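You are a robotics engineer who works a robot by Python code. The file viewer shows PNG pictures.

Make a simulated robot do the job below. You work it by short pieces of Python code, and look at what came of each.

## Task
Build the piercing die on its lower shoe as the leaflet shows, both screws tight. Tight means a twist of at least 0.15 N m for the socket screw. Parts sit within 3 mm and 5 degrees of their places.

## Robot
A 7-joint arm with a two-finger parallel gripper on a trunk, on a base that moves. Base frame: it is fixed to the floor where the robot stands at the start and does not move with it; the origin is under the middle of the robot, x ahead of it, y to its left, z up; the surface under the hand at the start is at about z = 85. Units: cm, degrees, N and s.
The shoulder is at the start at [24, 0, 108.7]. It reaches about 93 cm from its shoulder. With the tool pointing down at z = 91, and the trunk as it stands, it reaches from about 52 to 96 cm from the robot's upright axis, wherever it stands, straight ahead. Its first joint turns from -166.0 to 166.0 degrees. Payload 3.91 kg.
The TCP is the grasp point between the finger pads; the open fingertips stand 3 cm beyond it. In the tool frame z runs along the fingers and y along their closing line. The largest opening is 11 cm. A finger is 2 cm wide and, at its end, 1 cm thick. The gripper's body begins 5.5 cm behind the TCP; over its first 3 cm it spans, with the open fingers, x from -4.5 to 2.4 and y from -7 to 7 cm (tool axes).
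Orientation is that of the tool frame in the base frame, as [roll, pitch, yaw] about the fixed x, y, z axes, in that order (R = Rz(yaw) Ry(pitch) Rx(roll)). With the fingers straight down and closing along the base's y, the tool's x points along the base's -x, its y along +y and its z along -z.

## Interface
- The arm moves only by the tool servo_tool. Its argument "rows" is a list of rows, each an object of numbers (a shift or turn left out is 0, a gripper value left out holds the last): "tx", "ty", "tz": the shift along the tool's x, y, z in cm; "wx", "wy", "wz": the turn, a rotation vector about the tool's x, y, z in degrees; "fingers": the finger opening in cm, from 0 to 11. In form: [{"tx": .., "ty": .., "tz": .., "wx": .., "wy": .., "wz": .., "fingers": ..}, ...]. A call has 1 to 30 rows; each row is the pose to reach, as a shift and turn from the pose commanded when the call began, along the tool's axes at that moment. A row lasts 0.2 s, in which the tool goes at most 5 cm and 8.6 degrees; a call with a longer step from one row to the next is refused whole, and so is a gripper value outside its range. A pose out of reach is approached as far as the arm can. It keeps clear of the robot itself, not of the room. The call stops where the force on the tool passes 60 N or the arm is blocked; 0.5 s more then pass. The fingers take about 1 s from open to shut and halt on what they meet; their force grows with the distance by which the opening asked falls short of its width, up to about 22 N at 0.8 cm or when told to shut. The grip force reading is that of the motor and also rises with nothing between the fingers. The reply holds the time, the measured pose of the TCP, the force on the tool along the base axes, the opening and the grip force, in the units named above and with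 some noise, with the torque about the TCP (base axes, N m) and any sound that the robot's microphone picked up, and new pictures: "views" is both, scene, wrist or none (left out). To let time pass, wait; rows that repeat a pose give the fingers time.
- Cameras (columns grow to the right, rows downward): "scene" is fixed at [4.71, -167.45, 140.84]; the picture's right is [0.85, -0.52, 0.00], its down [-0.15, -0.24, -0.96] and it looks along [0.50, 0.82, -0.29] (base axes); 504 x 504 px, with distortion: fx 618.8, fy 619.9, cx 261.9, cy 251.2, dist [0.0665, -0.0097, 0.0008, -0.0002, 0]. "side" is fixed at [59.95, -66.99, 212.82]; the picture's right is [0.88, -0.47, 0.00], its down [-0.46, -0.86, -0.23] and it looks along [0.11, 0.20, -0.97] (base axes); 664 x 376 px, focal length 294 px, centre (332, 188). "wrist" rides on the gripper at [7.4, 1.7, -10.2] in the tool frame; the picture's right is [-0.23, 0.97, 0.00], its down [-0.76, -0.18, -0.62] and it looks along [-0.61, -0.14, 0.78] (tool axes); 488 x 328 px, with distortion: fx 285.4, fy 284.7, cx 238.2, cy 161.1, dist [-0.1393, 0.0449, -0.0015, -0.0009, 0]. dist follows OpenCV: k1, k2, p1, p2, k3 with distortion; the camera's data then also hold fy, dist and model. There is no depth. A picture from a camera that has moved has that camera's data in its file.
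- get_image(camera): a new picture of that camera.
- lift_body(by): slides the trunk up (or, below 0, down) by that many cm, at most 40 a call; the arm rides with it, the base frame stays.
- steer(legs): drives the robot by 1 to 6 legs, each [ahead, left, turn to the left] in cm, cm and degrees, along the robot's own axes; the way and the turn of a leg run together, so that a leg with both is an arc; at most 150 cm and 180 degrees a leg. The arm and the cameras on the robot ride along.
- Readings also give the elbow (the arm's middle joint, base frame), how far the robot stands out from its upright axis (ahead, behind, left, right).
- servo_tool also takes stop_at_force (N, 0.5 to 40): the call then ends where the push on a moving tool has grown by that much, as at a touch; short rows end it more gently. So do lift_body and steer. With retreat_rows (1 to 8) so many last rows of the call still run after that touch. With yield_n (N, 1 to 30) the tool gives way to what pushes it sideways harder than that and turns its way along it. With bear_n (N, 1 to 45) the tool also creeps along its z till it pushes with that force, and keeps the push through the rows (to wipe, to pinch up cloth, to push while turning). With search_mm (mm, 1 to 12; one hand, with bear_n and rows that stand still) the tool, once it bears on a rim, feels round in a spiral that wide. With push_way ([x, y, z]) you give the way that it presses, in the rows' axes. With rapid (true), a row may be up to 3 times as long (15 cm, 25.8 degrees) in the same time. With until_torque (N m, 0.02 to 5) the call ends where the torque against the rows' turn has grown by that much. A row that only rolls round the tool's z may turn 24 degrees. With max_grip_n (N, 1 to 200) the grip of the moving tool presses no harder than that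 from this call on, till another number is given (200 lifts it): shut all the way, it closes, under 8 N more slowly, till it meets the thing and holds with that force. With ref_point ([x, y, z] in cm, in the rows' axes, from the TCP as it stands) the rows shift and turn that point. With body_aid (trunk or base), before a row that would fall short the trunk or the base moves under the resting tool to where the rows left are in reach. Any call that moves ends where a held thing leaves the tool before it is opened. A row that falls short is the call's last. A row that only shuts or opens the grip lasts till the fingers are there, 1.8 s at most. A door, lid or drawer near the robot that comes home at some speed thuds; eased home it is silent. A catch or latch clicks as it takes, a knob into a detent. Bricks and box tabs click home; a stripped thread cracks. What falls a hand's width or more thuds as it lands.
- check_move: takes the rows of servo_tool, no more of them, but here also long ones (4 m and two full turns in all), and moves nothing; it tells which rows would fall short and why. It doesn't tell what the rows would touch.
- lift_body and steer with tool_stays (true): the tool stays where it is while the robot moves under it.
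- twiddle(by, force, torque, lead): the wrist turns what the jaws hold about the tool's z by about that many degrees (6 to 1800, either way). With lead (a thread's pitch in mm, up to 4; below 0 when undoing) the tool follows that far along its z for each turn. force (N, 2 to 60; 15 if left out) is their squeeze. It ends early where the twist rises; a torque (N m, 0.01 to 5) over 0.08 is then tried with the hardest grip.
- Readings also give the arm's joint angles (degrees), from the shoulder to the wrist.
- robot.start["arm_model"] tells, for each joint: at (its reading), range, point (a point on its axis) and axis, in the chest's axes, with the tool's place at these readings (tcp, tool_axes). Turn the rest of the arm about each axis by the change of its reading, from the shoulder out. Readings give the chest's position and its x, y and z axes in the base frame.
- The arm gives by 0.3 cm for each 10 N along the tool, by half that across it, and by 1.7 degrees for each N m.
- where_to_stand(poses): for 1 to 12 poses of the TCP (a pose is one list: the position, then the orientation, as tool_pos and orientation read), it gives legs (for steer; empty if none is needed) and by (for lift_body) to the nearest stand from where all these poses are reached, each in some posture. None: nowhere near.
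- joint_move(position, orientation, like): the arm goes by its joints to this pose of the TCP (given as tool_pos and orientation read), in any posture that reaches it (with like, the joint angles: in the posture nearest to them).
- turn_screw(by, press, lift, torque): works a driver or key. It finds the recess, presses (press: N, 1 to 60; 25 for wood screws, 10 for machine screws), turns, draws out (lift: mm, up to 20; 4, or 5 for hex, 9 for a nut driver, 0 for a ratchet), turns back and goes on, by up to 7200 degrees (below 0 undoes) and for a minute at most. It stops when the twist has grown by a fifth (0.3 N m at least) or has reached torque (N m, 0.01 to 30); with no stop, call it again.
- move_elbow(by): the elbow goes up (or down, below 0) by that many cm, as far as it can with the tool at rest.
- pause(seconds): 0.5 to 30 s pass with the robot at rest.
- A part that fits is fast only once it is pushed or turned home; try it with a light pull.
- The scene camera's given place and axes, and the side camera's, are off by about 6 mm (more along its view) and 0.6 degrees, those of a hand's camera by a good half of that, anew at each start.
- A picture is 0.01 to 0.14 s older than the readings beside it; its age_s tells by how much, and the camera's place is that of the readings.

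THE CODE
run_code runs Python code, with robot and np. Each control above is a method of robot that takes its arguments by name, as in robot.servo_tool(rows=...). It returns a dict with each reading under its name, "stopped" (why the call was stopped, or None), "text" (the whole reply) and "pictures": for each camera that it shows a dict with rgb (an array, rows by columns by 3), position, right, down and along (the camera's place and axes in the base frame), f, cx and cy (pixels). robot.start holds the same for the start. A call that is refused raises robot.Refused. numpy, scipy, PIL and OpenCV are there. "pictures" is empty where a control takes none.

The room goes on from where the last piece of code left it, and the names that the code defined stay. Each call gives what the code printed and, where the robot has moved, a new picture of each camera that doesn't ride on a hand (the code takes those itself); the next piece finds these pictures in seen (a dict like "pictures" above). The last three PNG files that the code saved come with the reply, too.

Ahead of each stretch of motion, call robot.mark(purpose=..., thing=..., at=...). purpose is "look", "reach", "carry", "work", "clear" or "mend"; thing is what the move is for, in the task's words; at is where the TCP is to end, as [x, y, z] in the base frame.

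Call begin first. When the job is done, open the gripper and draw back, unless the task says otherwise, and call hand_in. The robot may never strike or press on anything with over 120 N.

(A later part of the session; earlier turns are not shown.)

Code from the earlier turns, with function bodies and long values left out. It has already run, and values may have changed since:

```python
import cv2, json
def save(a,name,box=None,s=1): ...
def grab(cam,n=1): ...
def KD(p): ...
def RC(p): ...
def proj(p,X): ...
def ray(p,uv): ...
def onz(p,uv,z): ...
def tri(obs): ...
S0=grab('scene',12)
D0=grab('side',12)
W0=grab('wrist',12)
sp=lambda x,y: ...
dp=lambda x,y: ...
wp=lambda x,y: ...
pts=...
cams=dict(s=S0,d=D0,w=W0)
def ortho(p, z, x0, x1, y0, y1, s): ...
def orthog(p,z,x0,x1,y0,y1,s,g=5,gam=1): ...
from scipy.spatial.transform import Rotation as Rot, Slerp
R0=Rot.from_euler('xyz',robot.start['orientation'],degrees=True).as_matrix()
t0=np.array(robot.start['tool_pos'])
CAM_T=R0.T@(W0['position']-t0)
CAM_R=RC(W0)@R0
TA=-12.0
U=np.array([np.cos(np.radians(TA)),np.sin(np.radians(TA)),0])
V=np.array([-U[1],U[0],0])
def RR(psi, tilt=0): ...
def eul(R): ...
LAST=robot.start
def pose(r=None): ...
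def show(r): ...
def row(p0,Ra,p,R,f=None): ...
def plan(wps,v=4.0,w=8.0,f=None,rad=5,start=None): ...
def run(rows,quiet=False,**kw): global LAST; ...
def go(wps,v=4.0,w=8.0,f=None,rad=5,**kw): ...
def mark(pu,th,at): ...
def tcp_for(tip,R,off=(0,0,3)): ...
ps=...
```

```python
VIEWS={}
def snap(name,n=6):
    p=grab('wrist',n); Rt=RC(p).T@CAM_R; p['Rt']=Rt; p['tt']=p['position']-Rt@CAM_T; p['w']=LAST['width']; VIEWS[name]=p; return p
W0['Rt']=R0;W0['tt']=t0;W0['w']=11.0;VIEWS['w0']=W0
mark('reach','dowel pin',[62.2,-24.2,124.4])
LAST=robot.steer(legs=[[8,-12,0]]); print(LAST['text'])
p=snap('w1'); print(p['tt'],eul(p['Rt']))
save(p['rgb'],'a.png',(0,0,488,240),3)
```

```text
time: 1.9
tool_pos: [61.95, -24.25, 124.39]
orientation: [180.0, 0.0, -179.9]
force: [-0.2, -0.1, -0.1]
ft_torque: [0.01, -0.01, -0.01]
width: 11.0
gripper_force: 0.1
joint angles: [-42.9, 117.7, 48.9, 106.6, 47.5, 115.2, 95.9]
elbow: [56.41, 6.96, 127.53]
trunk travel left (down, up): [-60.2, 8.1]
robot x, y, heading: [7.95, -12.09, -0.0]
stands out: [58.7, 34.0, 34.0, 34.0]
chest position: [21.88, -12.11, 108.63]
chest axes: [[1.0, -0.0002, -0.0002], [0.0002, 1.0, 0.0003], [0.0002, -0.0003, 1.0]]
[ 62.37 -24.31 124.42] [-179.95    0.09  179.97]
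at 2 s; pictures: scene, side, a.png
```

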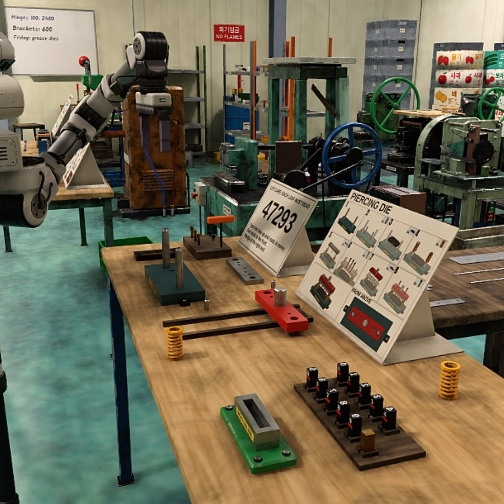

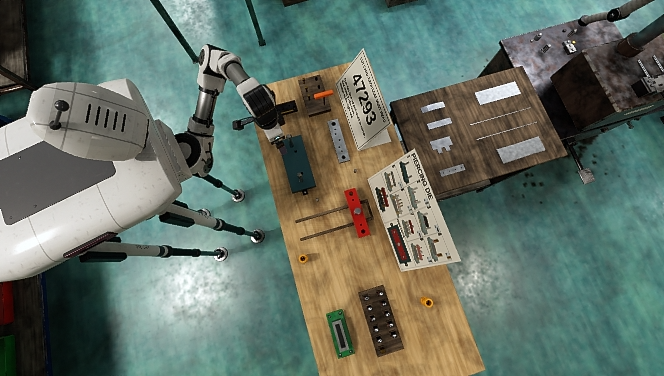

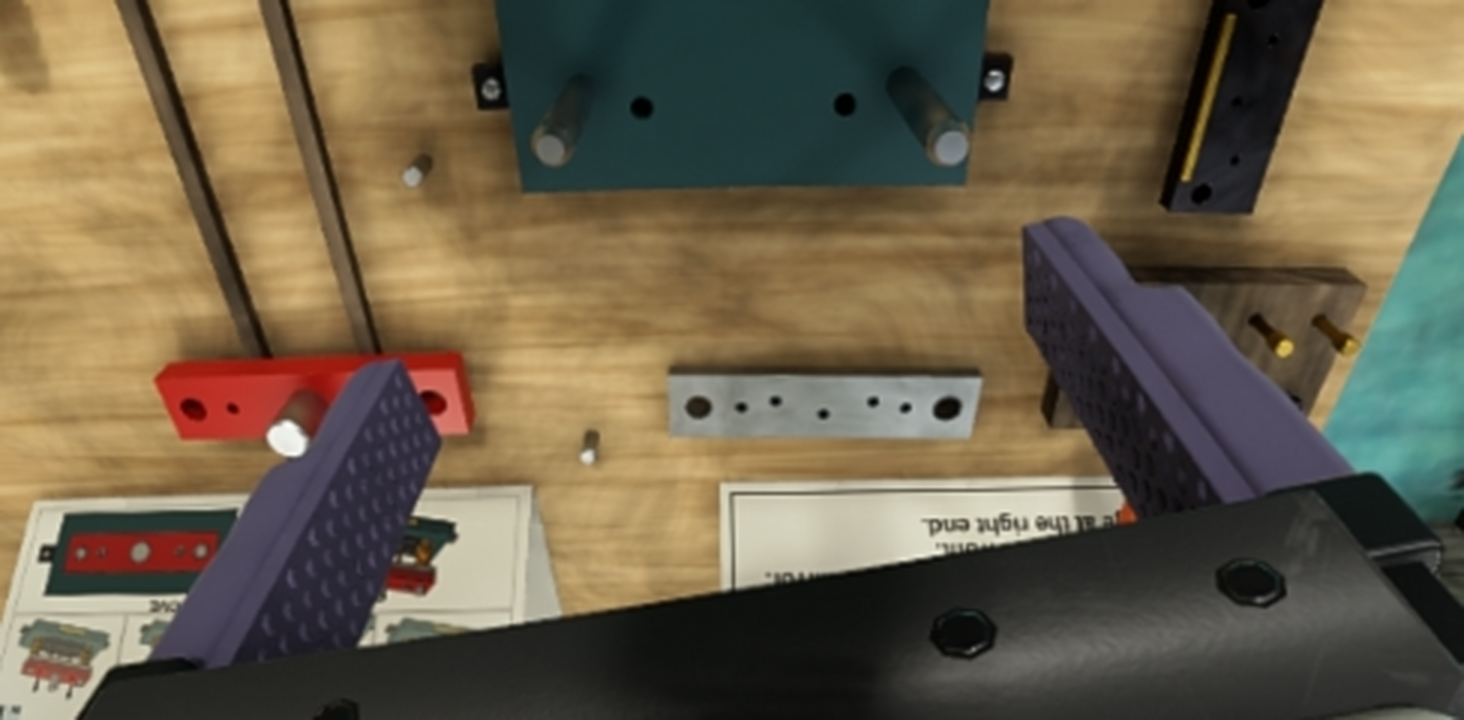

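```python
for i in range(5):
    q=robot.get_image(camera='wrist')['pictures']['wrist']; Rt=RC(q).T@CAM_R; print(q['position']-Rt@CAM_T,eul(Rt),q['age_s'])
AM=robot.start['arm_model']
def fk(j):
    R=np.eye(3);t=np.zeros(3)
    for a,b,pt,ax in zip(j,AM['at'],AM['point'],AM['axis']):
        Q=Rot.from_rotvec(np.array(ax)/np.linalg.norm(ax)*np.radians(a-b)).as_matrix(); pt=np.array(pt)
        t=t+R@(pt-Q@pt); R=R@Q
    return t+R@np.array(AM['tcp']),R@np.array(AM['tool_axes']).T
print(fk(LAST['joint angles'])[0]+LAST['chest position'])
p=snap('w1b')
print(np.abs(p['rgb']-VIEWS['w1']['rgb']).mean())
g=lambda a:cv2.cvtColor(a.astype(np.float32),cv2.COLOR_RGB2GRAY)
print(cv2.phaseCorrelate(g(p['rgb'])[:120,60:320],g(VIEWS['w1']['rgb'])[:120,60:320]))
```

```text
[ 62.37 -24.31 124.42] [-179.95    0.09  179.97] 0.109
[ 62.37 -24.31 124.42] [-179.95    0.09  179.97] 0.109
[ 62.37 -24.31 124.42] [-179.95    0.09  179.97] 0.109
[ 62.37 -24.31 124.42] [-179.95    0.09  179.97] 0.109
[ 62.37 -24.31 124.42] [-179.95    0.09  179.97] 0.109
[ 62.04 -24.21 124.37]
3.102185861766405
((-0.010199551828890208, 0.00600235239485869), 1.0045085705651178)
at 2 s; pictures: none, as the robot has not moved
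```

```python
CMD=[np.array([62.17,-24.25,124.41]),RR(0)]
LOG=[]
def go(wps,v=4.0,w=8.0,f=None,rad=5,extra=0,**kw):
    global CMD
    rows=plan(wps,v,w,f,rad,start=CMD); rows+= [rows[-1]]*extra
    j0=LAST['joint angles']; c0=CMD
    r=run(rows,**kw)
    if r['stopped'] is None: CMD=[np.array(wps[-1][0],float),wps[-1][1]]
    else:
        a,Ra=fk(j0); b,Rb=fk(r['joint angles']); CMD=[c0[0]+b-a,Rb@Ra.T@c0[1]]; print('STOPPED')
    LOG.append((CMD,{k:v for k,v in r.items() if k!='pictures'})); st()
    return r
def st():
    a,Ra=fk(LAST['joint angles']); print('  cmd',CMD[0],'cmd-fk',CMD[0]-a,'rot',Rot.from_matrix(CMD[1]@Ra.T).as_rotvec(degrees=True),'trunk',LAST['trunk travel left (down, up)'],'elbow',LAST['elbow'])
def chk(wps):
    print(robot.check_move(rows=[row(CMD[0],CMD[1],np.array(p,float),R) for p,R in wps])['text'])
st()
Rd1=RR(48,-10); d1=np.array([65.9,-42.7,85])
h=tcp_for(d1+[0,0,13],Rd1)
chk([(h,Rd1),(tcp_for(d1+[0,0,1.4],Rd1),Rd1),(tcp_for([65,-29,88.8],Rd1),Rd1)])
mark('reach','dowel pin',tcp_for(d1+[0,0,1.4],Rd1))
go([(h,Rd1)],f=5)
p=snap('w2'); print(p['tt'],eul(p['Rt']),eul(Rd1))
save(p['rgb'],'a.png',(0,0,488,240),3)
```

```text
cmd [ 62.17 -24.25 124.41] cmd-fk [ 22.01 -12.15 108.67] rot [-0.05  0.01  0.07] trunk [-60.2, 8.1] elbow [56.41, 6.96, 127.53]
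every row is in reach
{'time': 4.0, 'stopped': None, 'tool_pos': [65.89, -42.19, 100.94], 'orientation': [179.9, -10.2, -132.1], 'force': [-0.6, 0.5, 0.5], 'ft_torque': [0.02, 0.0, 0.01], 'width': 4.95, 'gripper_force': 0.0, 'joint angles': [-20.3, 107.1, 83.2, 109.5, 64.8, 83.0, 42.1]}
   ["joints allow a turn about the tool's z of: [130.0, -220.0]"]
  cmd [ 66.25 -42.31 100.95] cmd-fk [ 22.15 -12.26 108.74] rot [ 0.04 -0.16  0.02] trunk [-60.2, 8.1] elbow [65.15, -3.4, 119.61]
[ 66.09 -42.24 100.94] [-179.98  -10.19 -132.07] [-180.  -10. -132.]
at 4 s; pictures: scene, side, a.png
```

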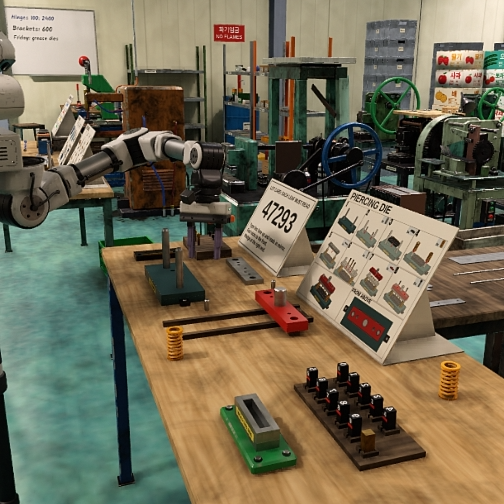

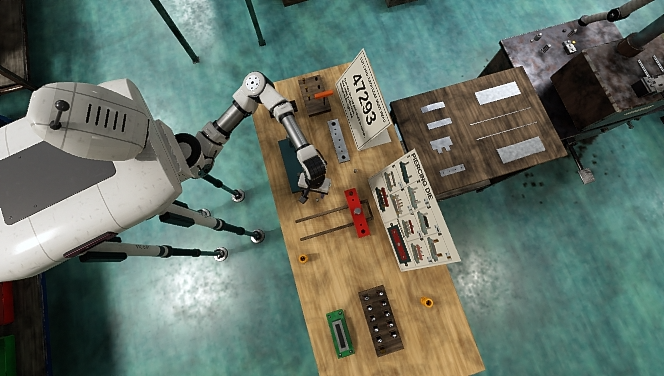

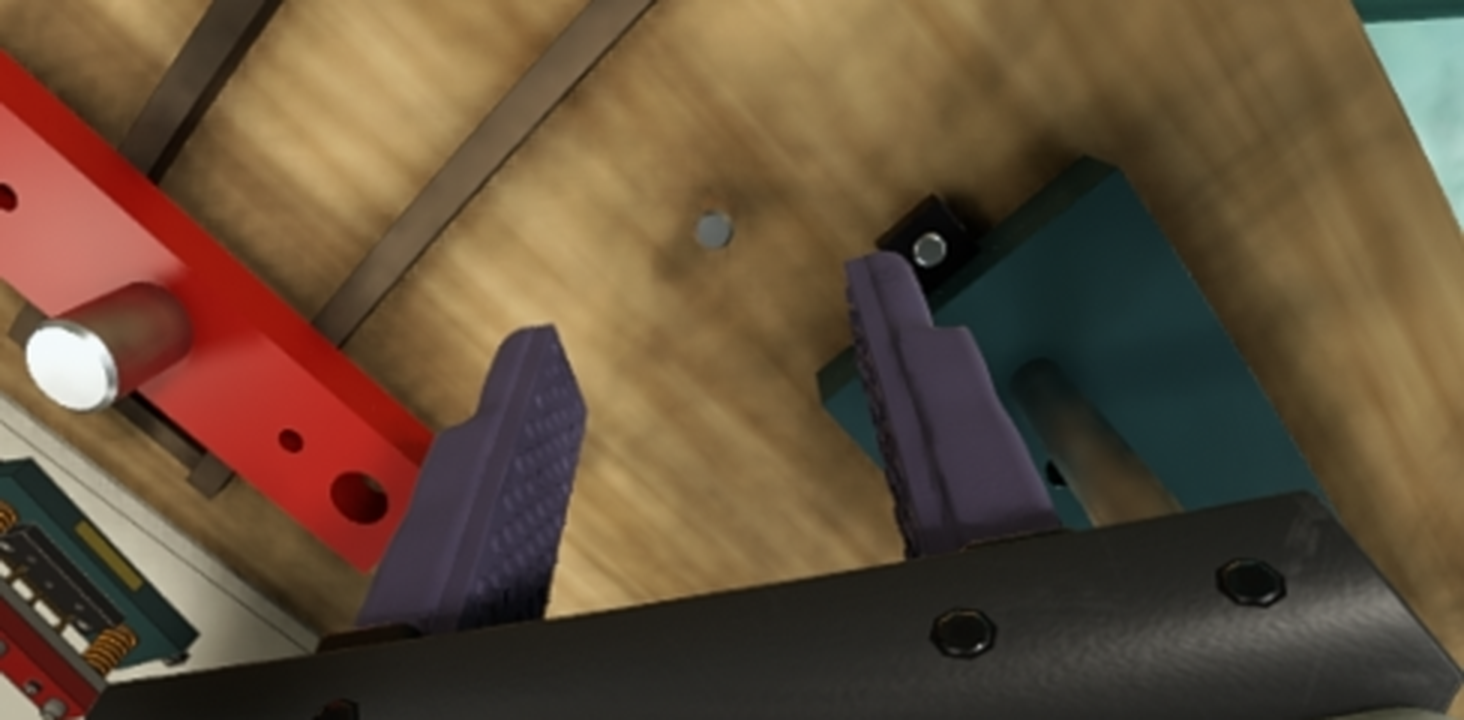

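```python
CHEST=np.array([21.92,-12.09,108.72]); STAND=1
def est():
    a,Ra=fk(LAST['joint angles']); return a+CHEST+[0,0,8.1-LAST['trunk travel left (down, up)'][1]],Ra
def snap(name,n=6):
    p=grab('wrist',n); Rt=RC(p).T@CAM_R; p['Rr']=Rt; p['tr']=p['position']-Rt@CAM_T; p['tt'],p['Rt']=est(); p['w']=LAST['width']; p['stand']=STAND; VIEWS[name]=p
    print('  snap',name,'fk',p['tt'],'read-fk',p['tr']-p['tt'],np.array(LAST['tool_pos'])-p['tt'],Rot.from_matrix(Rt@p['Rt'].T).as_rotvec(degrees=True))
    setcam(p,p['tt'],p['Rt']); return p
HE=[CAM_T.copy(),CAM_R.copy()]
def setcam(p,t,R):
    p['t']=t;p['R']=R;p['position']=t+R@HE[0]; p['right'],p['down'],p['along']=HE[1]@R.T
del VIEWS['w1b']
a,Ra=fk(robot.start['joint angles'])
VIEWS['w0'].update(tt=a+[13.95,0,108.72],Rt=Ra,stand=0); VIEWS['w1'].update(tt=a+CHEST,Rt=Ra,stand=1); VIEWS['w2'].update(tt=est()[0],Rt=est()[1],stand=1)
for p in VIEWS.values(): setcam(p,p['tt'],p['Rt'])
def zoom(p,c,r=20,s=12,gam=.75,marks=()):
    x0,y0=int(c[0])-r,int(c[1])-r
    M=np.array([[s,0,-x0*s],[0,s,-y0*s]],float)   # out=(pix-x0)*s exactly
    im=np.clip(cv2.warpAffine(p['rgb'].astype(np.float32),M,(2*r*s,2*r*s),flags=cv2.INTER_CUBIC),0,255); im=(255*(im/255)**gam).astype(np.uint8)
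    for k in range(2*r):
        if (x0+k)%10==0: cv2.line(im,(k*s,0),(k*s,8),(0,255,255),1); cv2.putText(im,str(x0+k),(k*s-12,20),0,.4,(0,255,255),1)
        if (y0+k)%10==0: cv2.line(im,(0,k*s),(8,k*s),(0,255,255),1); cv2.putText(im,str(y0+k),(10,k*s+4),0,.4,(0,255,255),1)
    for i,m in enumerate(marks):
        for q in np.atleast_2d(m):
            if np.all(np.abs(q)<2000): cv2.circle(im,(int(round((q[0]-x0)*s)),int(round((q[1]-y0)*s))),1,[(255,0,0),(0,255,0),(0,200,255),(255,255,0),(255,0,255)][i%5],-1)
    return im
def tiles(ims,n=3):
    ims=list(ims)
    while len(ims)%n: ims.append(np.zeros_like(ims[0]))
    return np.vstack([np.hstack(ims[i:i+n]) for i in range(0,len(ims),n)])
w1,w2=VIEWS['w1'],VIEWS['w2']
save(tiles([zoom(w1,(135,135),25),zoom(w1,(350,95),25),zoom(w2,(185,125),25),zoom(w2,(290,100),25)],2),'a.png')
save(np.rot90(zoom(w2,(35,195),45,12,.6),2),'b.png')
```

```text
at 4 s; pictures: a.png, b.png
```

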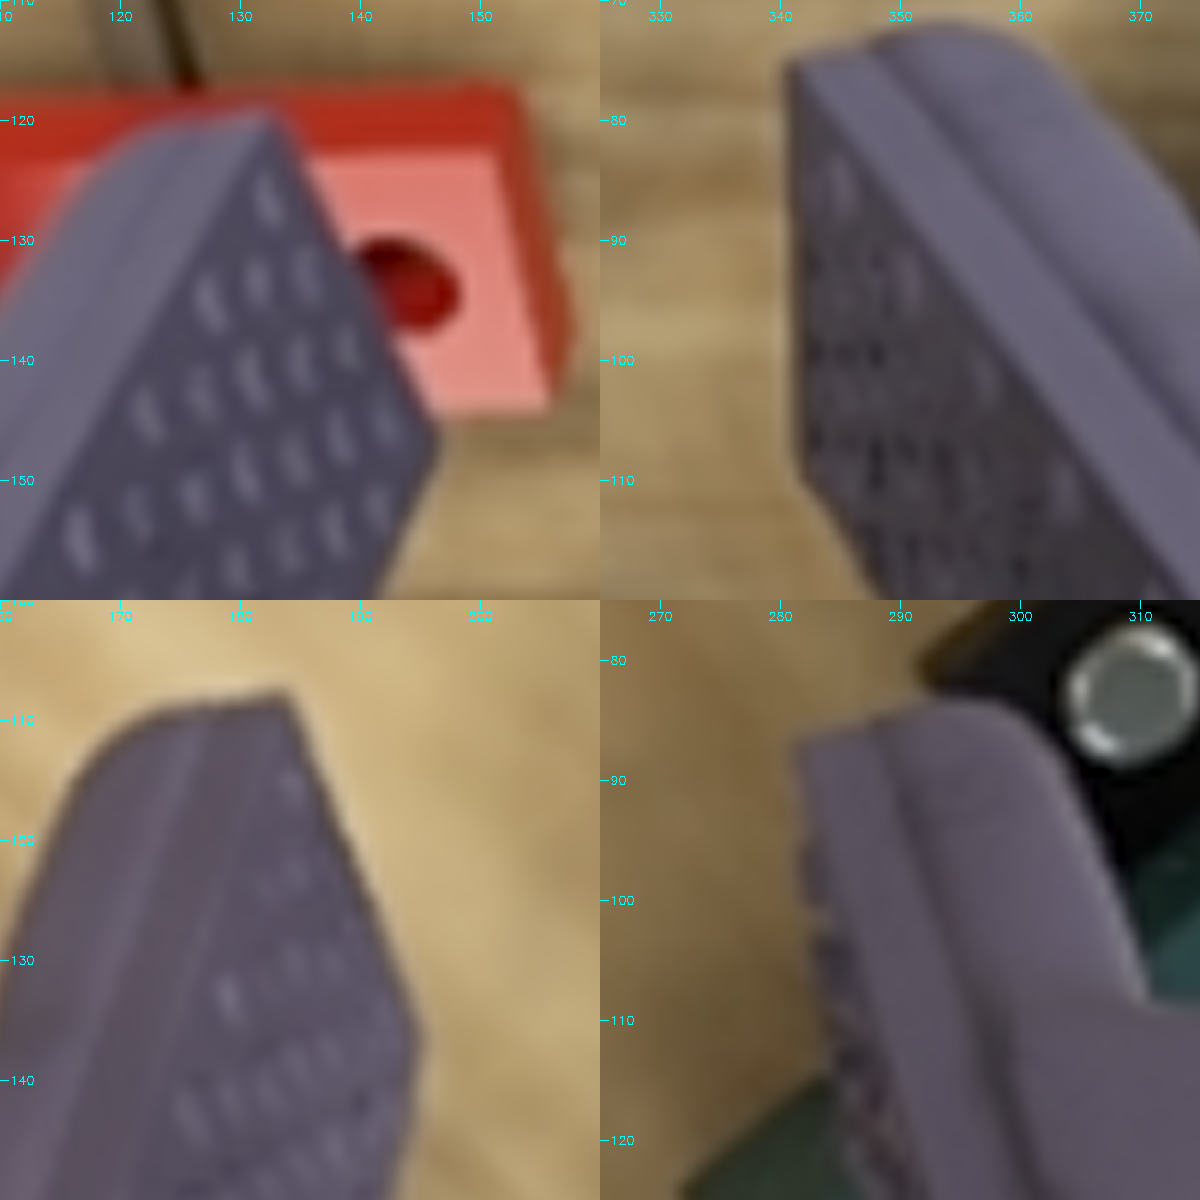

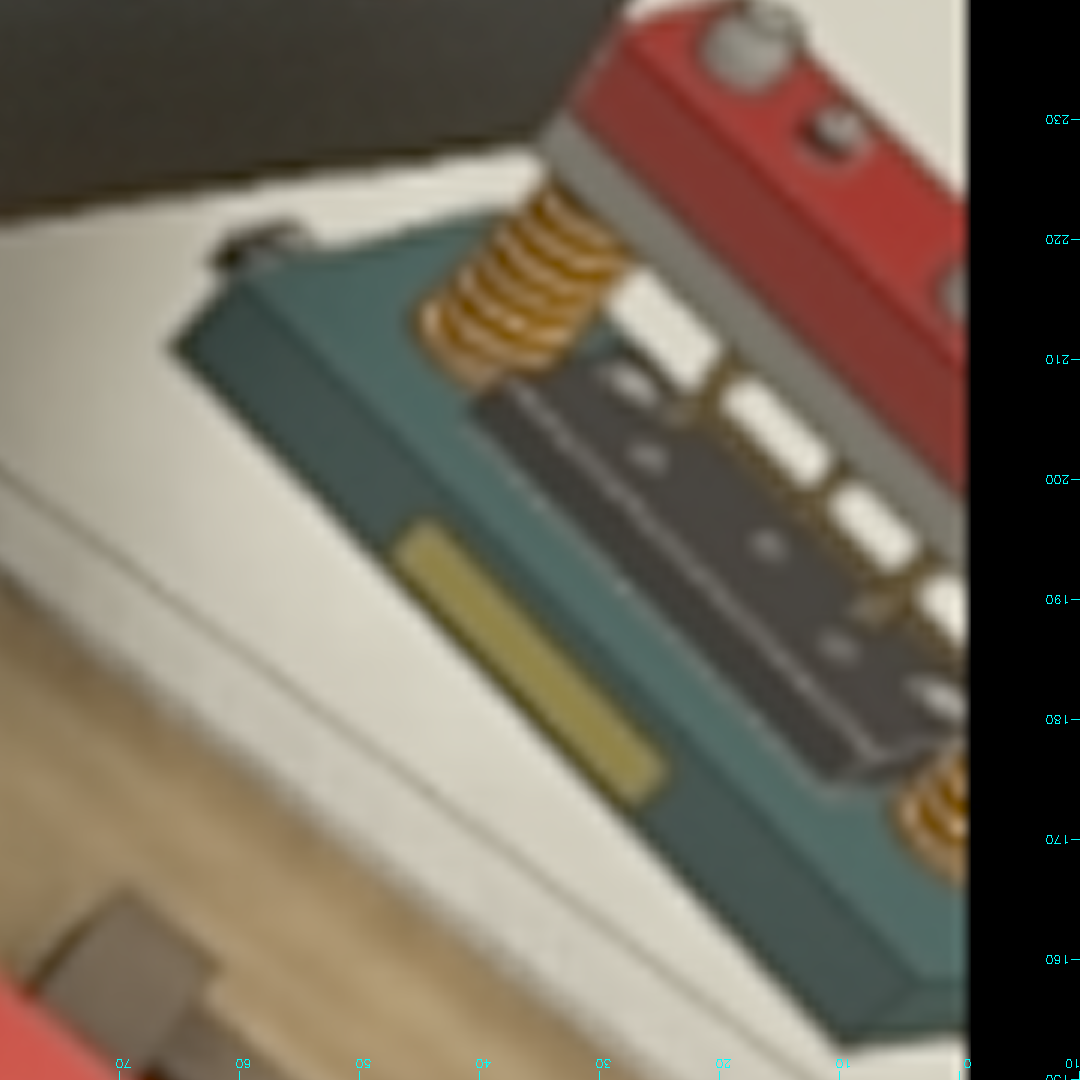

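```python
from scipy.optimize import least_squares
from scipy import ndimage as ndi
import scipy.sparse as sps
KW,DW=KD(W0)
def pc(Xc,K=KW,D=DW):
    a=Xc[:,0]/Xc[:,2]; b=Xc[:,1]/Xc[:,2]; r2=a*a+b*b; k=1+D[0]*r2+D[1]*r2*r2
    return np.c_[K[0,0]*(a*k+2*D[2]*a*b+D[3]*(r2+2*a*a))+K[0,2],K[1,1]*(b*k+D[2]*(r2+2*b*b)+2*D[3]*a*b)+K[1,2]]
def proj(p,X):
    K,D=KD(p); return pc((np.atleast_2d(np.array(X,float))-p['position'])@RC(p).T,K,D)
def samp(p,uv):
    return np.stack([ndi.map_coordinates(p['rgb'][...,k],[uv[...,1],uv[...,0]],order=3,mode='nearest') for k in range(3)],-1)
def circ(c,r,n=40):
    a=np.linspace(0,2*np.pi,n,endpoint=False); return np.array(c,float)+np.c_[r*np.cos(a),r*np.sin(a),0*a]
def fitc(p,uv,z,r,span=.5,it=3):
    # fit a level circle's rim round pixel uv; gives centre pixel, centre, radius, rms
    c=onz(p,uv,z)[0]; a=np.linspace(0,2*np.pi,48,endpoint=False); e=np.c_[np.cos(a),np.sin(a),0*a]
    for k in range(it):
        rs=np.linspace(r*(1-span),r*(1+span),41); X=c+e[:,None,:]*rs[None,:,None]
        I=samp(p,proj(p,X.reshape(-1,3)).reshape(48,41,2)); g=np.linalg.norm(np.gradient(I,axis=1),axis=2); g=ndi.gaussian_filter1d(g,1.5,axis=1)
        E=(c+e*rs[g.argmax(1)][:,None])[:,:2]
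        s=least_squares(lambda x:np.linalg.norm(E-x[:2],axis=1)-x[2],[c[0],c[1],r],loss='cauchy',f_scale=.025)
        c=np.r_[s.x[:2],z]; r=s.x[2]; span*=.75
    return proj(p,c)[0],c,r,np.median(np.abs(s.fun))
FING=[(1,-5.5,132.75,118.9),(-1,-5.5,146.9,146.7),(1,5.5,340.5,75.2),(-1,5.5,341.25,109.4),(1,-2.49,184.2,107.4),(-1,-2.49,195.4,136.25),(1,2.49,280.9,86.8)]
OBS={}; PT={}
def ob(view,name,uv,z,r=None,sig=.35,span=.5):
    p=VIEWS[view]; uv=np.array(uv,float)
    if r:
        uv2,c,rr,e=fitc(p,uv,z,r,span); print(view,name,uv2,'d',uv2-uv,c,'r %.2f e %.3f'%(rr,e)); uv=uv2
    OBS[(view,name)]=(uv,sig if r else max(sig,.5))
    if name not in PT: PT[name]=onz(p,uv,z)[0]
q3=lambda x,y:np.array([x/3-.5,y/3-.5])
for n,uv,z,r in[('hL',wp(636,287),87.5,.55),('hR',wp(369,295),87.5,.55),('plL',wp(831,649),86.2,.95),('plR',wp(492,648),86.2,.9),('plsR',wp(551,649),86.2,.35),('pl3',wp(595,641),86.2,.35),('pl2',wp(662,657),86.2,.35),('pl1',wp(728,642),86.2,.35),('plsL',wp(773,650),86.2,.35),('dbF',wp(1151,380),86.5,.55),('dbN',wp(1200,135),86.5,.55),('usR',(41,173.5),88,.9),('ussR',(52.3,173.5),88,.4),
  ('postL',wp(713,402),98.3,None),('d1',wp(83,375),87.3,None),('d2',wp(349,711),87.3,None),('sFR',wp(163,149),87.5,None),('sFL',wp(817,123),87.5,None),('sBL',wp(811,381),87.5,None),('boltR',wp(176,267),86.5,None),('boltL',wp(844,245),86.5,None),('pu2',wp(1270,586),90.8,None),('pu1',wp(1172,587),90.8,None)]: ob('w0',n,uv,z,r)
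for n,uv,z,r in[('hL',q3(845,104),87.5,.55),('hR',q3(642,107),87.5,.55),('plL',q3(947,408),86.2,.95),('plR',q3(698,407),86.2,.9),('plsR',q3(741,407),86.2,.35),('pl3',q3(775,401),86.2,.35),('pl2',q3(823,413),86.2,.35),('pl1',q3(873,402),86.2,.35),('plsL',q3(905,408),86.2,.35),('dbF',q3(1201,193),86.5,.55),('usR',q3(193,408),88,.9),('ussR',q3(233,408),88,.4),
  ('postL',q3(950,147),98.3,None),('postR',q3(551,149),98,None),('d1',q3(412,177),87.3,None),('d2',q3(588,456),87.3,None),('sBR',q3(523,193),87.5,None),('sBL',q3(966,184),87.5,None),('boltR',q3(491,89),86.5,None),('boltL',q3(995,80),86.5,None),('pu2',q3(1285,348),90.8,None),('shank',q3(287,438),91.5,None),('usL',(143.7,133.7),88,None),('usBL',(156,144.2),88,None)]: ob('w1',n,uv,z,r)
for n,uv,z,r in[('d1',q3(713,231),87.3,None),('boltR',q3(929,249),86.5,None),('sFR',q3(1120,169),87.5,None),('sBR',q3(822,402),87.5,None),('usL',q3(359,497),88,.95),('ussL',q3(291,440),88,.4),('ussR',q3(4,196),88,None),('shank',q3(69,367),91.5,None),('usBL',q3(368,573),88,None)]: ob('w2',n,uv,z,r)
POSE={}
def ba(verbose=True):
    global FP
    vs=[v for v in VIEWS if any(k[0]==v for k in OBS)]; ns=[n for n in PT if sum(k[1]==n for k in OBS)>=2]
    sts=sorted({VIEWS[v]['stand'] for v in vs})
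    O=[(vs.index(v),ns.index(n),*uv,s) for (v,n),(uv,s) in OBS.items() if n in ns]; O=np.array(O); iv=O[:,0].astype(int); ip=O[:,1].astype(int)
    T=np.array([VIEWS[v]['tt'] for v in vs]); Rm=np.array([VIEWS[v]['Rt'] for v in vs]); si=np.array([sts.index(VIEWS[v]['stand']) for v in vs]); F=np.array(FING)
    sg=np.array([VIEWS[v].get('sg',1) for v in vs])
    nv=len(vs); a=10; b=a+3*len(sts); c=b+6*nv
    def un(x):
        ct=CAM_T+x[:3]; cr=Rot.from_rotvec(x[3:6],degrees=True).as_matrix()@CAM_R; d=x[b:c].reshape(-1,6)
        return ct,cr,T+d[:,:3]+x[a:b].reshape(-1,3)[si],Rot.from_rotvec(d[:,3:],degrees=True).as_matrix()@Rm,x[c:].reshape(-1,3),d
    def f(x):
        ct,cr,t,R,X,d=un(x)
        Xt=np.einsum('nji,nj->ni',R[iv],X[ip]-t[iv]); r1=(pc((Xt-ct)@cr.T)-O[:,2:4])/O[:,4:5]
        Fx=np.c_[F[:,0]*(1+x[6])+x[9],F[:,1]+np.sign(F[:,1])*x[7],3+x[8]+0*F[:,0]]; r2=(pc((Fx-ct)@cr.T)-F[:,2:])/.3
        return np.r_[r1.ravel(),r2.ravel(),x[:3]/.3,x[3:6]/.35,x[6:10]/[.1,.05,.08,.03],x[a:b]/np.tile([.08,.08,.03],len(sts)),(d/[.04,.04,.04,.06,.06,.06]/sg[:,None]).ravel()]
    x0=np.r_[np.zeros(c),np.array([PT[n] for n in ns]).ravel()]
    s=least_squares(f,x0,loss='soft_l1',f_scale=2); ct,cr,t,R,X,d=un(s.x); HE[:]=[ct,cr]; FP=s.x[6:10]
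    sd=np.sqrt(np.diag(np.linalg.pinv(s.jac.T@s.jac)))
    for p in VIEWS.values(): setcam(p,p['tt'],p['Rt'])
    for i,v in enumerate(vs): setcam(VIEWS[v],t[i],R[i])
    for i,n in enumerate(ns): PT[n]=X[i]
    print('he',s.x[:6],'sd',sd[:6],'fing',s.x[6:10],'stands',s.x[a:b]); r=s.fun[:2*len(O)].reshape(-1,2)*O[:,4:5]; print('rms',np.sqrt((r**2).mean()),'fing res',s.fun[2*len(O):2*len(O)+2*len(F)]*.3)
    for o,e in zip(O,r):
        if np.abs(e).max()>.9: print('  big',vs[int(o[0])],ns[int(o[1])],e)
    for i,v in enumerate(vs):
        if verbose is True or i>=nv-3: print(v,d[i])
    for i,n in enumerate(ns):
        if verbose is True or (verbose and n in verbose): print(n,X[i],'uv %.2f %.2f'%(X[i]@U,X[i]@V),'sd',sd[c+3*i:c+3*i+3])
ba()
```

```text
w0 hL [220.99  93.52] d [0.15 0.24] [ 67.48 -18.44  87.5 ] r 0.59 e 0.010
w0 hR [161.56  95.28] d [0.06 0.23] [ 65.24 -28.98  87.5 ] r 0.61 e 0.008
w0 plL [264.37 173.87] d [0.2  0.15] [ 89.19 -14.32  86.2 ] r 0.99 e 0.014
w0 plR [189.13 173.67] d [0.29 0.17] [ 85.25 -30.83  86.2 ] r 0.89 e 0.013
w0 plsR [201.97 173.68] d [ 0.03 -0.05] [ 85.92 -28.    86.2 ] r 0.33 e 0.014
w0 pl3 [211.68 172.09] d [-0.05  0.14] [ 85.96 -25.73  86.2 ] r 0.36 e 0.008
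w0 pl2 [226.79 175.45] d [ 0.18 -0.05] [ 87.71 -22.68  86.2 ] r 0.36 e 0.016
w0 pl1 [241.41 172.18] d [0.14 0.01] [ 87.51 -19.25  86.2 ] r 0.37 e 0.009
w0 plsL [251.34 173.83] d [ 0.06 -0.11] [ 88.5  -17.18  86.2 ] r 0.36 e 0.008
w0 dbF [335.39 114.07] d [0.11 0.12] [76.97  1.86 86.5 ] r 0.58 e 0.017
w0 dbN [346.27  59.8 ] d [0.11 0.3 ] [66.47  4.17 86.5 ] r 0.61 e 0.010
w0 usR [ 41.37 173.81] d [0.37 0.31] [ 76.16 -64.03  88.  ] r 0.90 e 0.015
w0 ussR [ 52.43 173.7 ] d [0.13 0.2 ] [ 76.75 -61.24  88.  ] r 0.40 e 0.012
w1 hL [281.19  34.44] d [0.02 0.28] [ 67.63 -18.49  87.5 ] r 0.59 e 0.009
w1 hR [213.46  35.54] d [-0.04  0.38] [ 65.37 -29.04  87.5 ] r 0.58 e 0.012
w1 plL [315.27 135.76] d [0.1  0.26] [ 89.37 -14.42  86.2 ] r 0.97 e 0.014
w1 plR [232.36 135.32] d [0.19 0.16] [ 85.44 -30.93  86.2 ] r 0.88 e 0.014
w1 plsR [246.64 135.33] d [0.14 0.17] [ 86.1  -28.12  86.2 ] r 0.36 e 0.011
w1 pl3 [258.08 133.23] d [0.25 0.07] [ 86.13 -25.76  86.2 ] r 0.35 e 0.010
w1 pl2 [274.01 137.56] d [0.18 0.39] [ 87.9  -22.79  86.2 ] r 0.35 e 0.014
w1 pl1 [290.58 133.47] d [ 0.08 -0.03] [ 87.68 -19.34  86.2 ] r 0.37 e 0.006
w1 plsL [301.45 135.57] d [0.29 0.07] [ 88.69 -17.22  86.2 ] r 0.38 e 0.010
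w1 dbF [399.94  64.27] d [0.11 0.44] [77.15  1.8  86.5 ] r 0.61 e 0.016
w1 usR [ 64.09 136.1 ] d [0.26 0.6 ] [ 76.33 -64.14  88.  ] r 0.90 e 0.015
w1 ussR [ 77.13 135.79] d [-0.04  0.29] [ 76.95 -61.31  88.  ] r 0.40 e 0.012
w2 usL [119.2  165.61] d [0.03 0.45] [ 80.1  -47.78  88.  ] r 1.02 e 0.011
w2 ussL [ 96.48 146.55] d [-0.02  0.38] [ 79.49 -50.62  88.  ] r 0.43 e 0.006
he [-0.24  0.18 -0.22  0.02  0.09  0.24] sd [0.06 0.04 0.09 0.14 0.14 0.09] fing [-0.04  0.06  0.01  0.  ] stands [ 0.02 -0.01  0.   -0.02  0.01 -0.  ]
rms 0.11815427329005447 fing res [-0.03 -0.08  0.03 -0.1   0.03  0.17  0.07 -0.39 -0.04 -0.2   0.12  0.59 -0.14  0.12]
w0 [ 0.   -0.    0.   -0.01 -0.01  0.01]
w1 [-0.01  0.   -0.   -0.    0.02 -0.  ]
w2 [ 0.01  0.   -0.    0.   -0.01 -0.01]
hL [ 67.84 -18.44  87.51] uv 70.19 -3.93 sd [0.18 0.11 0.41]
hR [ 65.6  -29.03  87.58] uv 70.20 -14.76 sd [0.16 0.14 0.42]
plL [ 89.8  -14.28  85.99] uv 90.80 4.70 sd [0.41 0.14 0.51]
plR [ 85.81 -30.91  86.14] uv 90.36 -12.39 sd [0.39 0.19 0.54]
plsR [ 86.54 -28.08  86.04] uv 90.49 -9.48 sd [0.39 0.17 0.54]
pl3 [ 86.37 -25.7   86.31] uv 89.82 -7.18 sd [0.38 0.15 0.52]
pl2 [ 88.32 -22.71  86.03] uv 91.12 -3.85 sd [0.4  0.14 0.53]
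pl1 [ 88.07 -19.24  86.06] uv 90.14 -0.51 sd [0.39 0.13 0.51]
plsL [ 88.95 -17.13  86.21] uv 90.56 1.74 sd [0.4  0.13 0.51]
dbF [77.42  2.02 86.27] uv 75.31 18.07 sd [0.27 0.21 0.45]
usR [ 76.67 -64.22  88.21] uv 88.34 -46.88 sd [0.38 0.65 0.69]
ussR [ 77.14 -61.16  88.43] uv 88.17 -43.79 sd [0.26 0.29 0.42]
postL [ 67.53 -15.2   98.33] uv 69.21 -0.83 sd [0.18 0.1  0.35]
d1 [ 66.08 -42.69  87.48] uv 73.51 -28.02 sd [0.11 0.1  0.22]
d2 [ 86.99 -39.01  87.68] uv 93.20 -20.07 sd [0.55 0.35 0.73]
sFR [ 57.8  -34.52  87.59] uv 63.71 -21.74 sd [0.1  0.11 0.19]
sBL [ 73.47 -12.42  87.72] uv 74.45 3.13 sd [0.27 0.13 0.52]
boltR [ 62.89 -36.96  86.26] uv 69.20 -23.07 sd [0.1  0.1  0.19]
boltL [ 68.55 -10.04  86.01] uv 69.14 4.43 sd [0.22 0.14 0.52]
pu2 [86.06  5.89 91.22] uv 82.95 23.65 sd [0.42 0.29 0.51]
sBR [ 68.46 -36.85  87.56] uv 74.63 -21.81 sd [0.11 0.11 0.22]
shank [ 78.16 -55.65  92.41] uv 88.02 -38.18 sd [0.28 0.21 0.35]
usL [ 80.1  -47.45  88.34] uv 88.21 -29.75 sd [0.22 0.11 0.29]
usBL [ 82.89 -45.96  88.28] uv 90.63 -27.72 sd [0.23 0.11 0.29]
at 4 s; pictures: none, as the robot has not moved
```

```python
d1=np.r_[PT['d1'][:2],85]
g1=tcp_for(d1+[0,0,1.6],Rd1)
mark('reach','dowel pin',g1)
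off=np.array([.15,-.1,0])
go([(g1+off,Rd1)],v=2.5,f=3)
p=snap('w3')
save(zoom(p,(240,115),50,11,marks=[proj(p,circ(PT['d1'],.5)),proj(p,circ(d1,.5))]),'a.png')
save(p['rgb'],'b.png',(0,0,488,240),3)
print(p['R'].T@(PT['d1']-p['t']),p['R'].T@(d1+[0,0,1.6]-p['t']))
```

```text
{'time': 5.7, 'stopped': None, 'tool_pos': [66.56, -42.13, 89.57], 'orientation': [179.9, -10.2, -132.1], 'force': [-0.3, 0.1, -0.2], 'ft_torque': [0.0, -0.01, -0.04], 'width': 2.99, 'gripper_force': 0.1, 'joint angles': [-19.2, 99.4, 94.9, 111.9, 76.2, 74.4, 41.6]}
   ["joints allow a turn about the tool's z of: [130.0, -220.0]"]
  cmd [ 66.58 -42.41  89.55] cmd-fk [ 21.9  -12.33 108.74] rot [ 0.03 -0.15  0.01] trunk [-60.2, 8.1] elbow [66.49, -3.81, 114.37]
  snap w3 fk [ 66.6  -42.17  89.53] read-fk [-0.06 -0.09 -0.06] [-0.04  0.04  0.04] [-0.09  0.02 -0.12]
[0.37 0.04 2.15] [0.21 0.03 3.02]
at 6 s; pictures: scene, side, a.png, b.png
```

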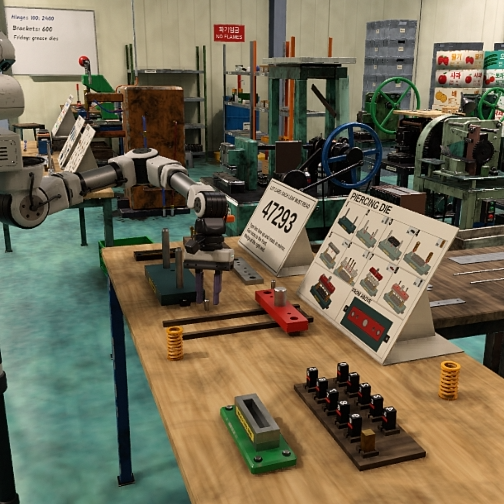

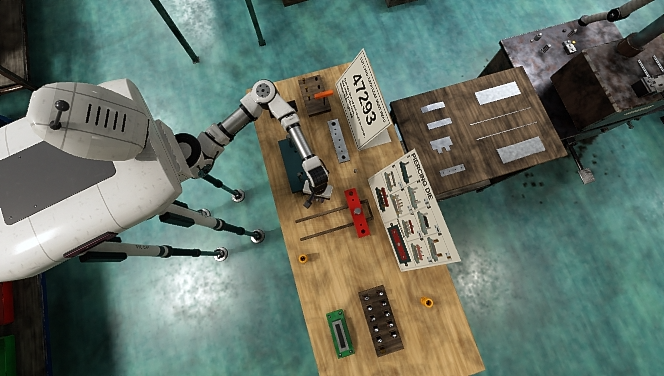

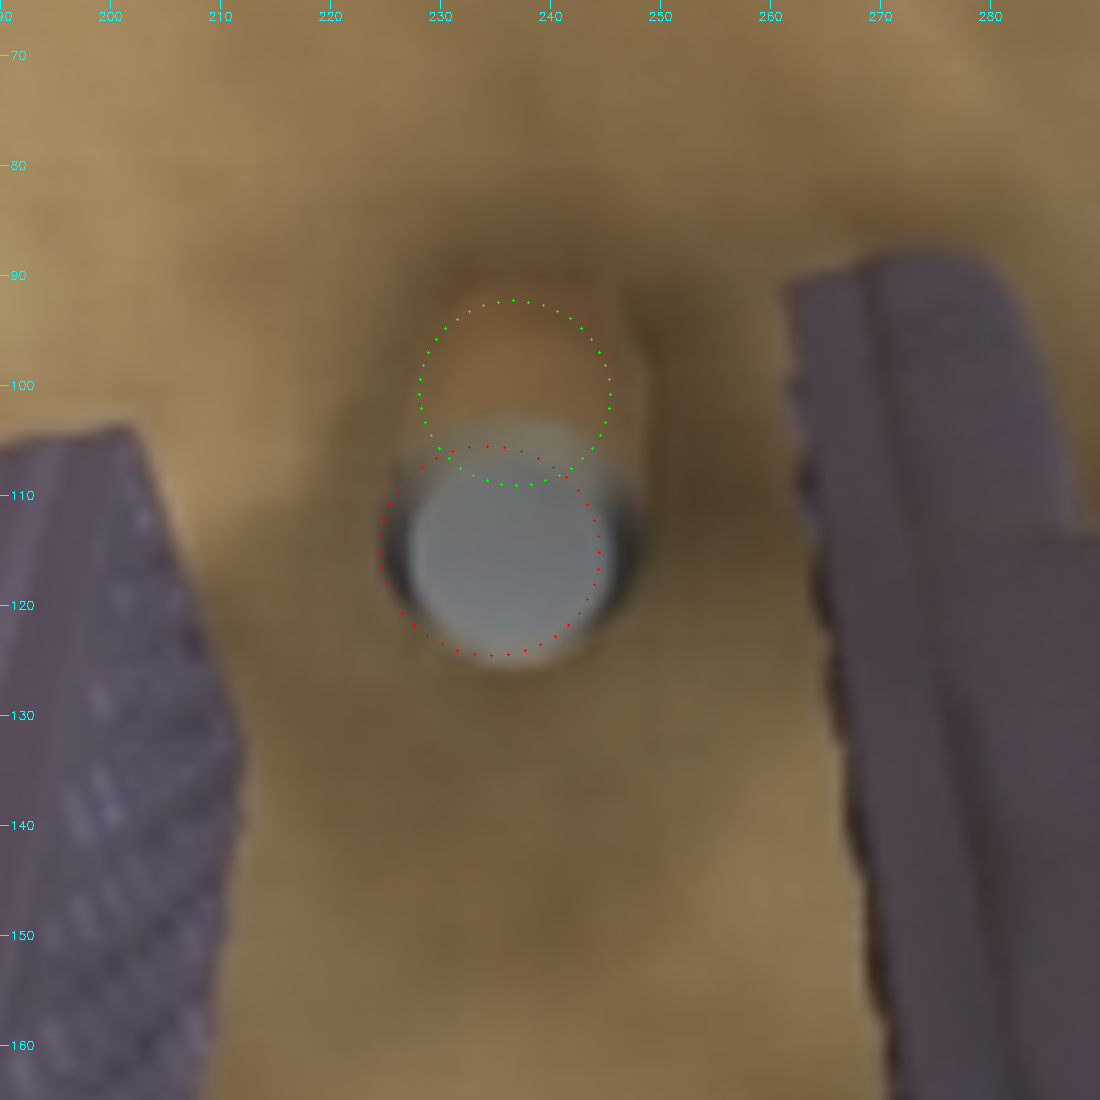

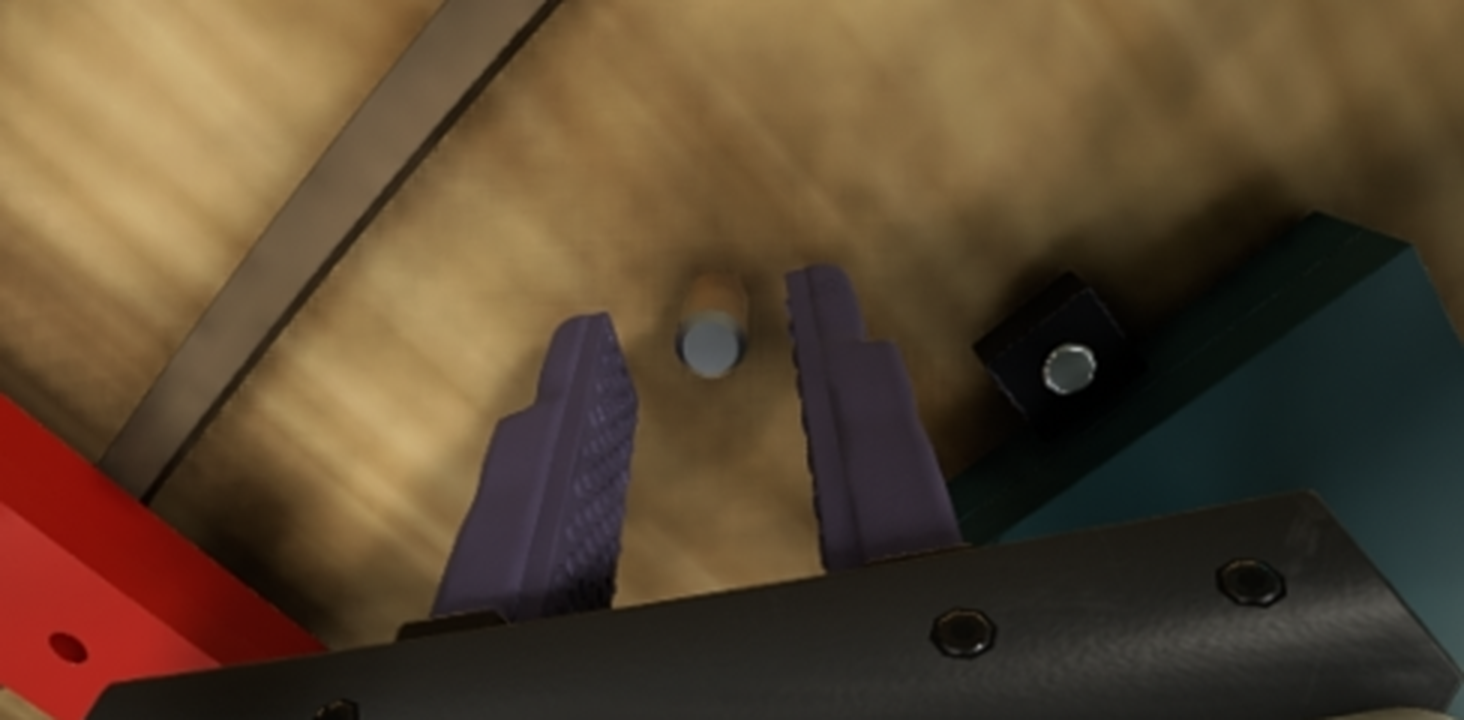

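```python
FING+=[(1,-1.5,202.0,103.5),(-1,-1.5,212.5,133),(1,1.5,261.0,90.8)]
ob('w3','d1',(236.4,115.6),87.4); ob('w3','boltR',q3(1070,369),86.3); ob('w3','sFR',q3(1411,246),87.5); ob('w3','ussL',q3(67,648),88.3,.42)
ba(['d1','hR','hL','sFR','ussL'])
def grip(f,**kw):
    r=run([dict(fingers=f)],**kw); st(); return r
grip(0)
p=snap('w4')
save(zoom(p,(240,115),50,11,marks=[proj(p,circ(PT['d1'],.46)),proj(p,circ(np.r_[PT['d1'][:2],85.14],.6))]),'a.png')
print(p['R'].T@(PT['d1']-p['t']))
```

```text
w3 ussL [ 22.29 215.52] d [0.46 0.02] [ 79.38 -50.19  88.3 ] r 0.43 e 0.006
he [-0.26  0.17 -0.21 -0.03  0.08  0.21] sd [0.05 0.04 0.09 0.11 0.12 0.09] fing [-0.04  0.06  0.01  0.  ] stands [ 0.02 -0.01  0.   -0.02  0.01 -0.  ]
rms 0.1363887246841902 fing res [-0.06 -0.01 -0.07 -0.18 -0.03  0.12  0.03 -0.6   0.02 -0.18  0.12  0.46 -0.27  0.13  0.18 -0.21 -0.11  0.37  0.22  0.05]
w1 [-0.02 -0.   -0.   -0.01  0.03 -0.  ]
w2 [-0.02  0.03 -0.    0.02  0.01  0.  ]
w3 [ 0.03 -0.02 -0.   -0.   -0.   -0.02]
hL [ 67.81 -18.43  87.52] uv 70.16 -3.92 sd [0.17 0.1  0.4 ]
hR [ 65.57 -29.01  87.58] uv 70.17 -14.74 sd [0.15 0.14 0.41]
d1 [ 66.04 -42.63  87.56] uv 73.46 -27.97 sd [0.1  0.08 0.18]
sFR [ 57.76 -34.49  87.55] uv 63.67 -21.73 sd [0.08 0.1  0.14]
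ussL [ 79.64 -50.28  88.09] uv 88.35 -32.62 sd [0.17 0.1  0.17]
{'time': 6.4, 'stopped': None, 'tool_pos': [66.55, -42.12, 89.56], 'orientation': [179.9, -10.2, -132.1], 'force': [0.8, 0.0, -0.4], 'ft_torque': [0.01, -0.02, 0.04], 'width': 1.08, 'gripper_force': 22.2, 'joint angles': [-19.2, 99.4, 94.9, 111.9, 76.2, 74.3, 41.6]}
   ['mean force: [-0.26, 0.18, 0.12]', "joints allow a turn about the tool's z of: [130.0, -220.0]"]
  cmd [ 66.58 -42.41  89.55] cmd-fk [ 21.9  -12.29 108.74] rot [ 0.13 -0.15 -0.  ] trunk [-60.2, 8.1] elbow [66.49, -3.81, 114.37]
  snap w4 fk [ 66.6  -42.21  89.54] read-fk [-0.07 -0.04 -0.06] [-0.05  0.09  0.02] [ 0.01  0.02 -0.12]
[0.34 0.14 2.07]
at 6 s; pictures: scene, side, a.png
```

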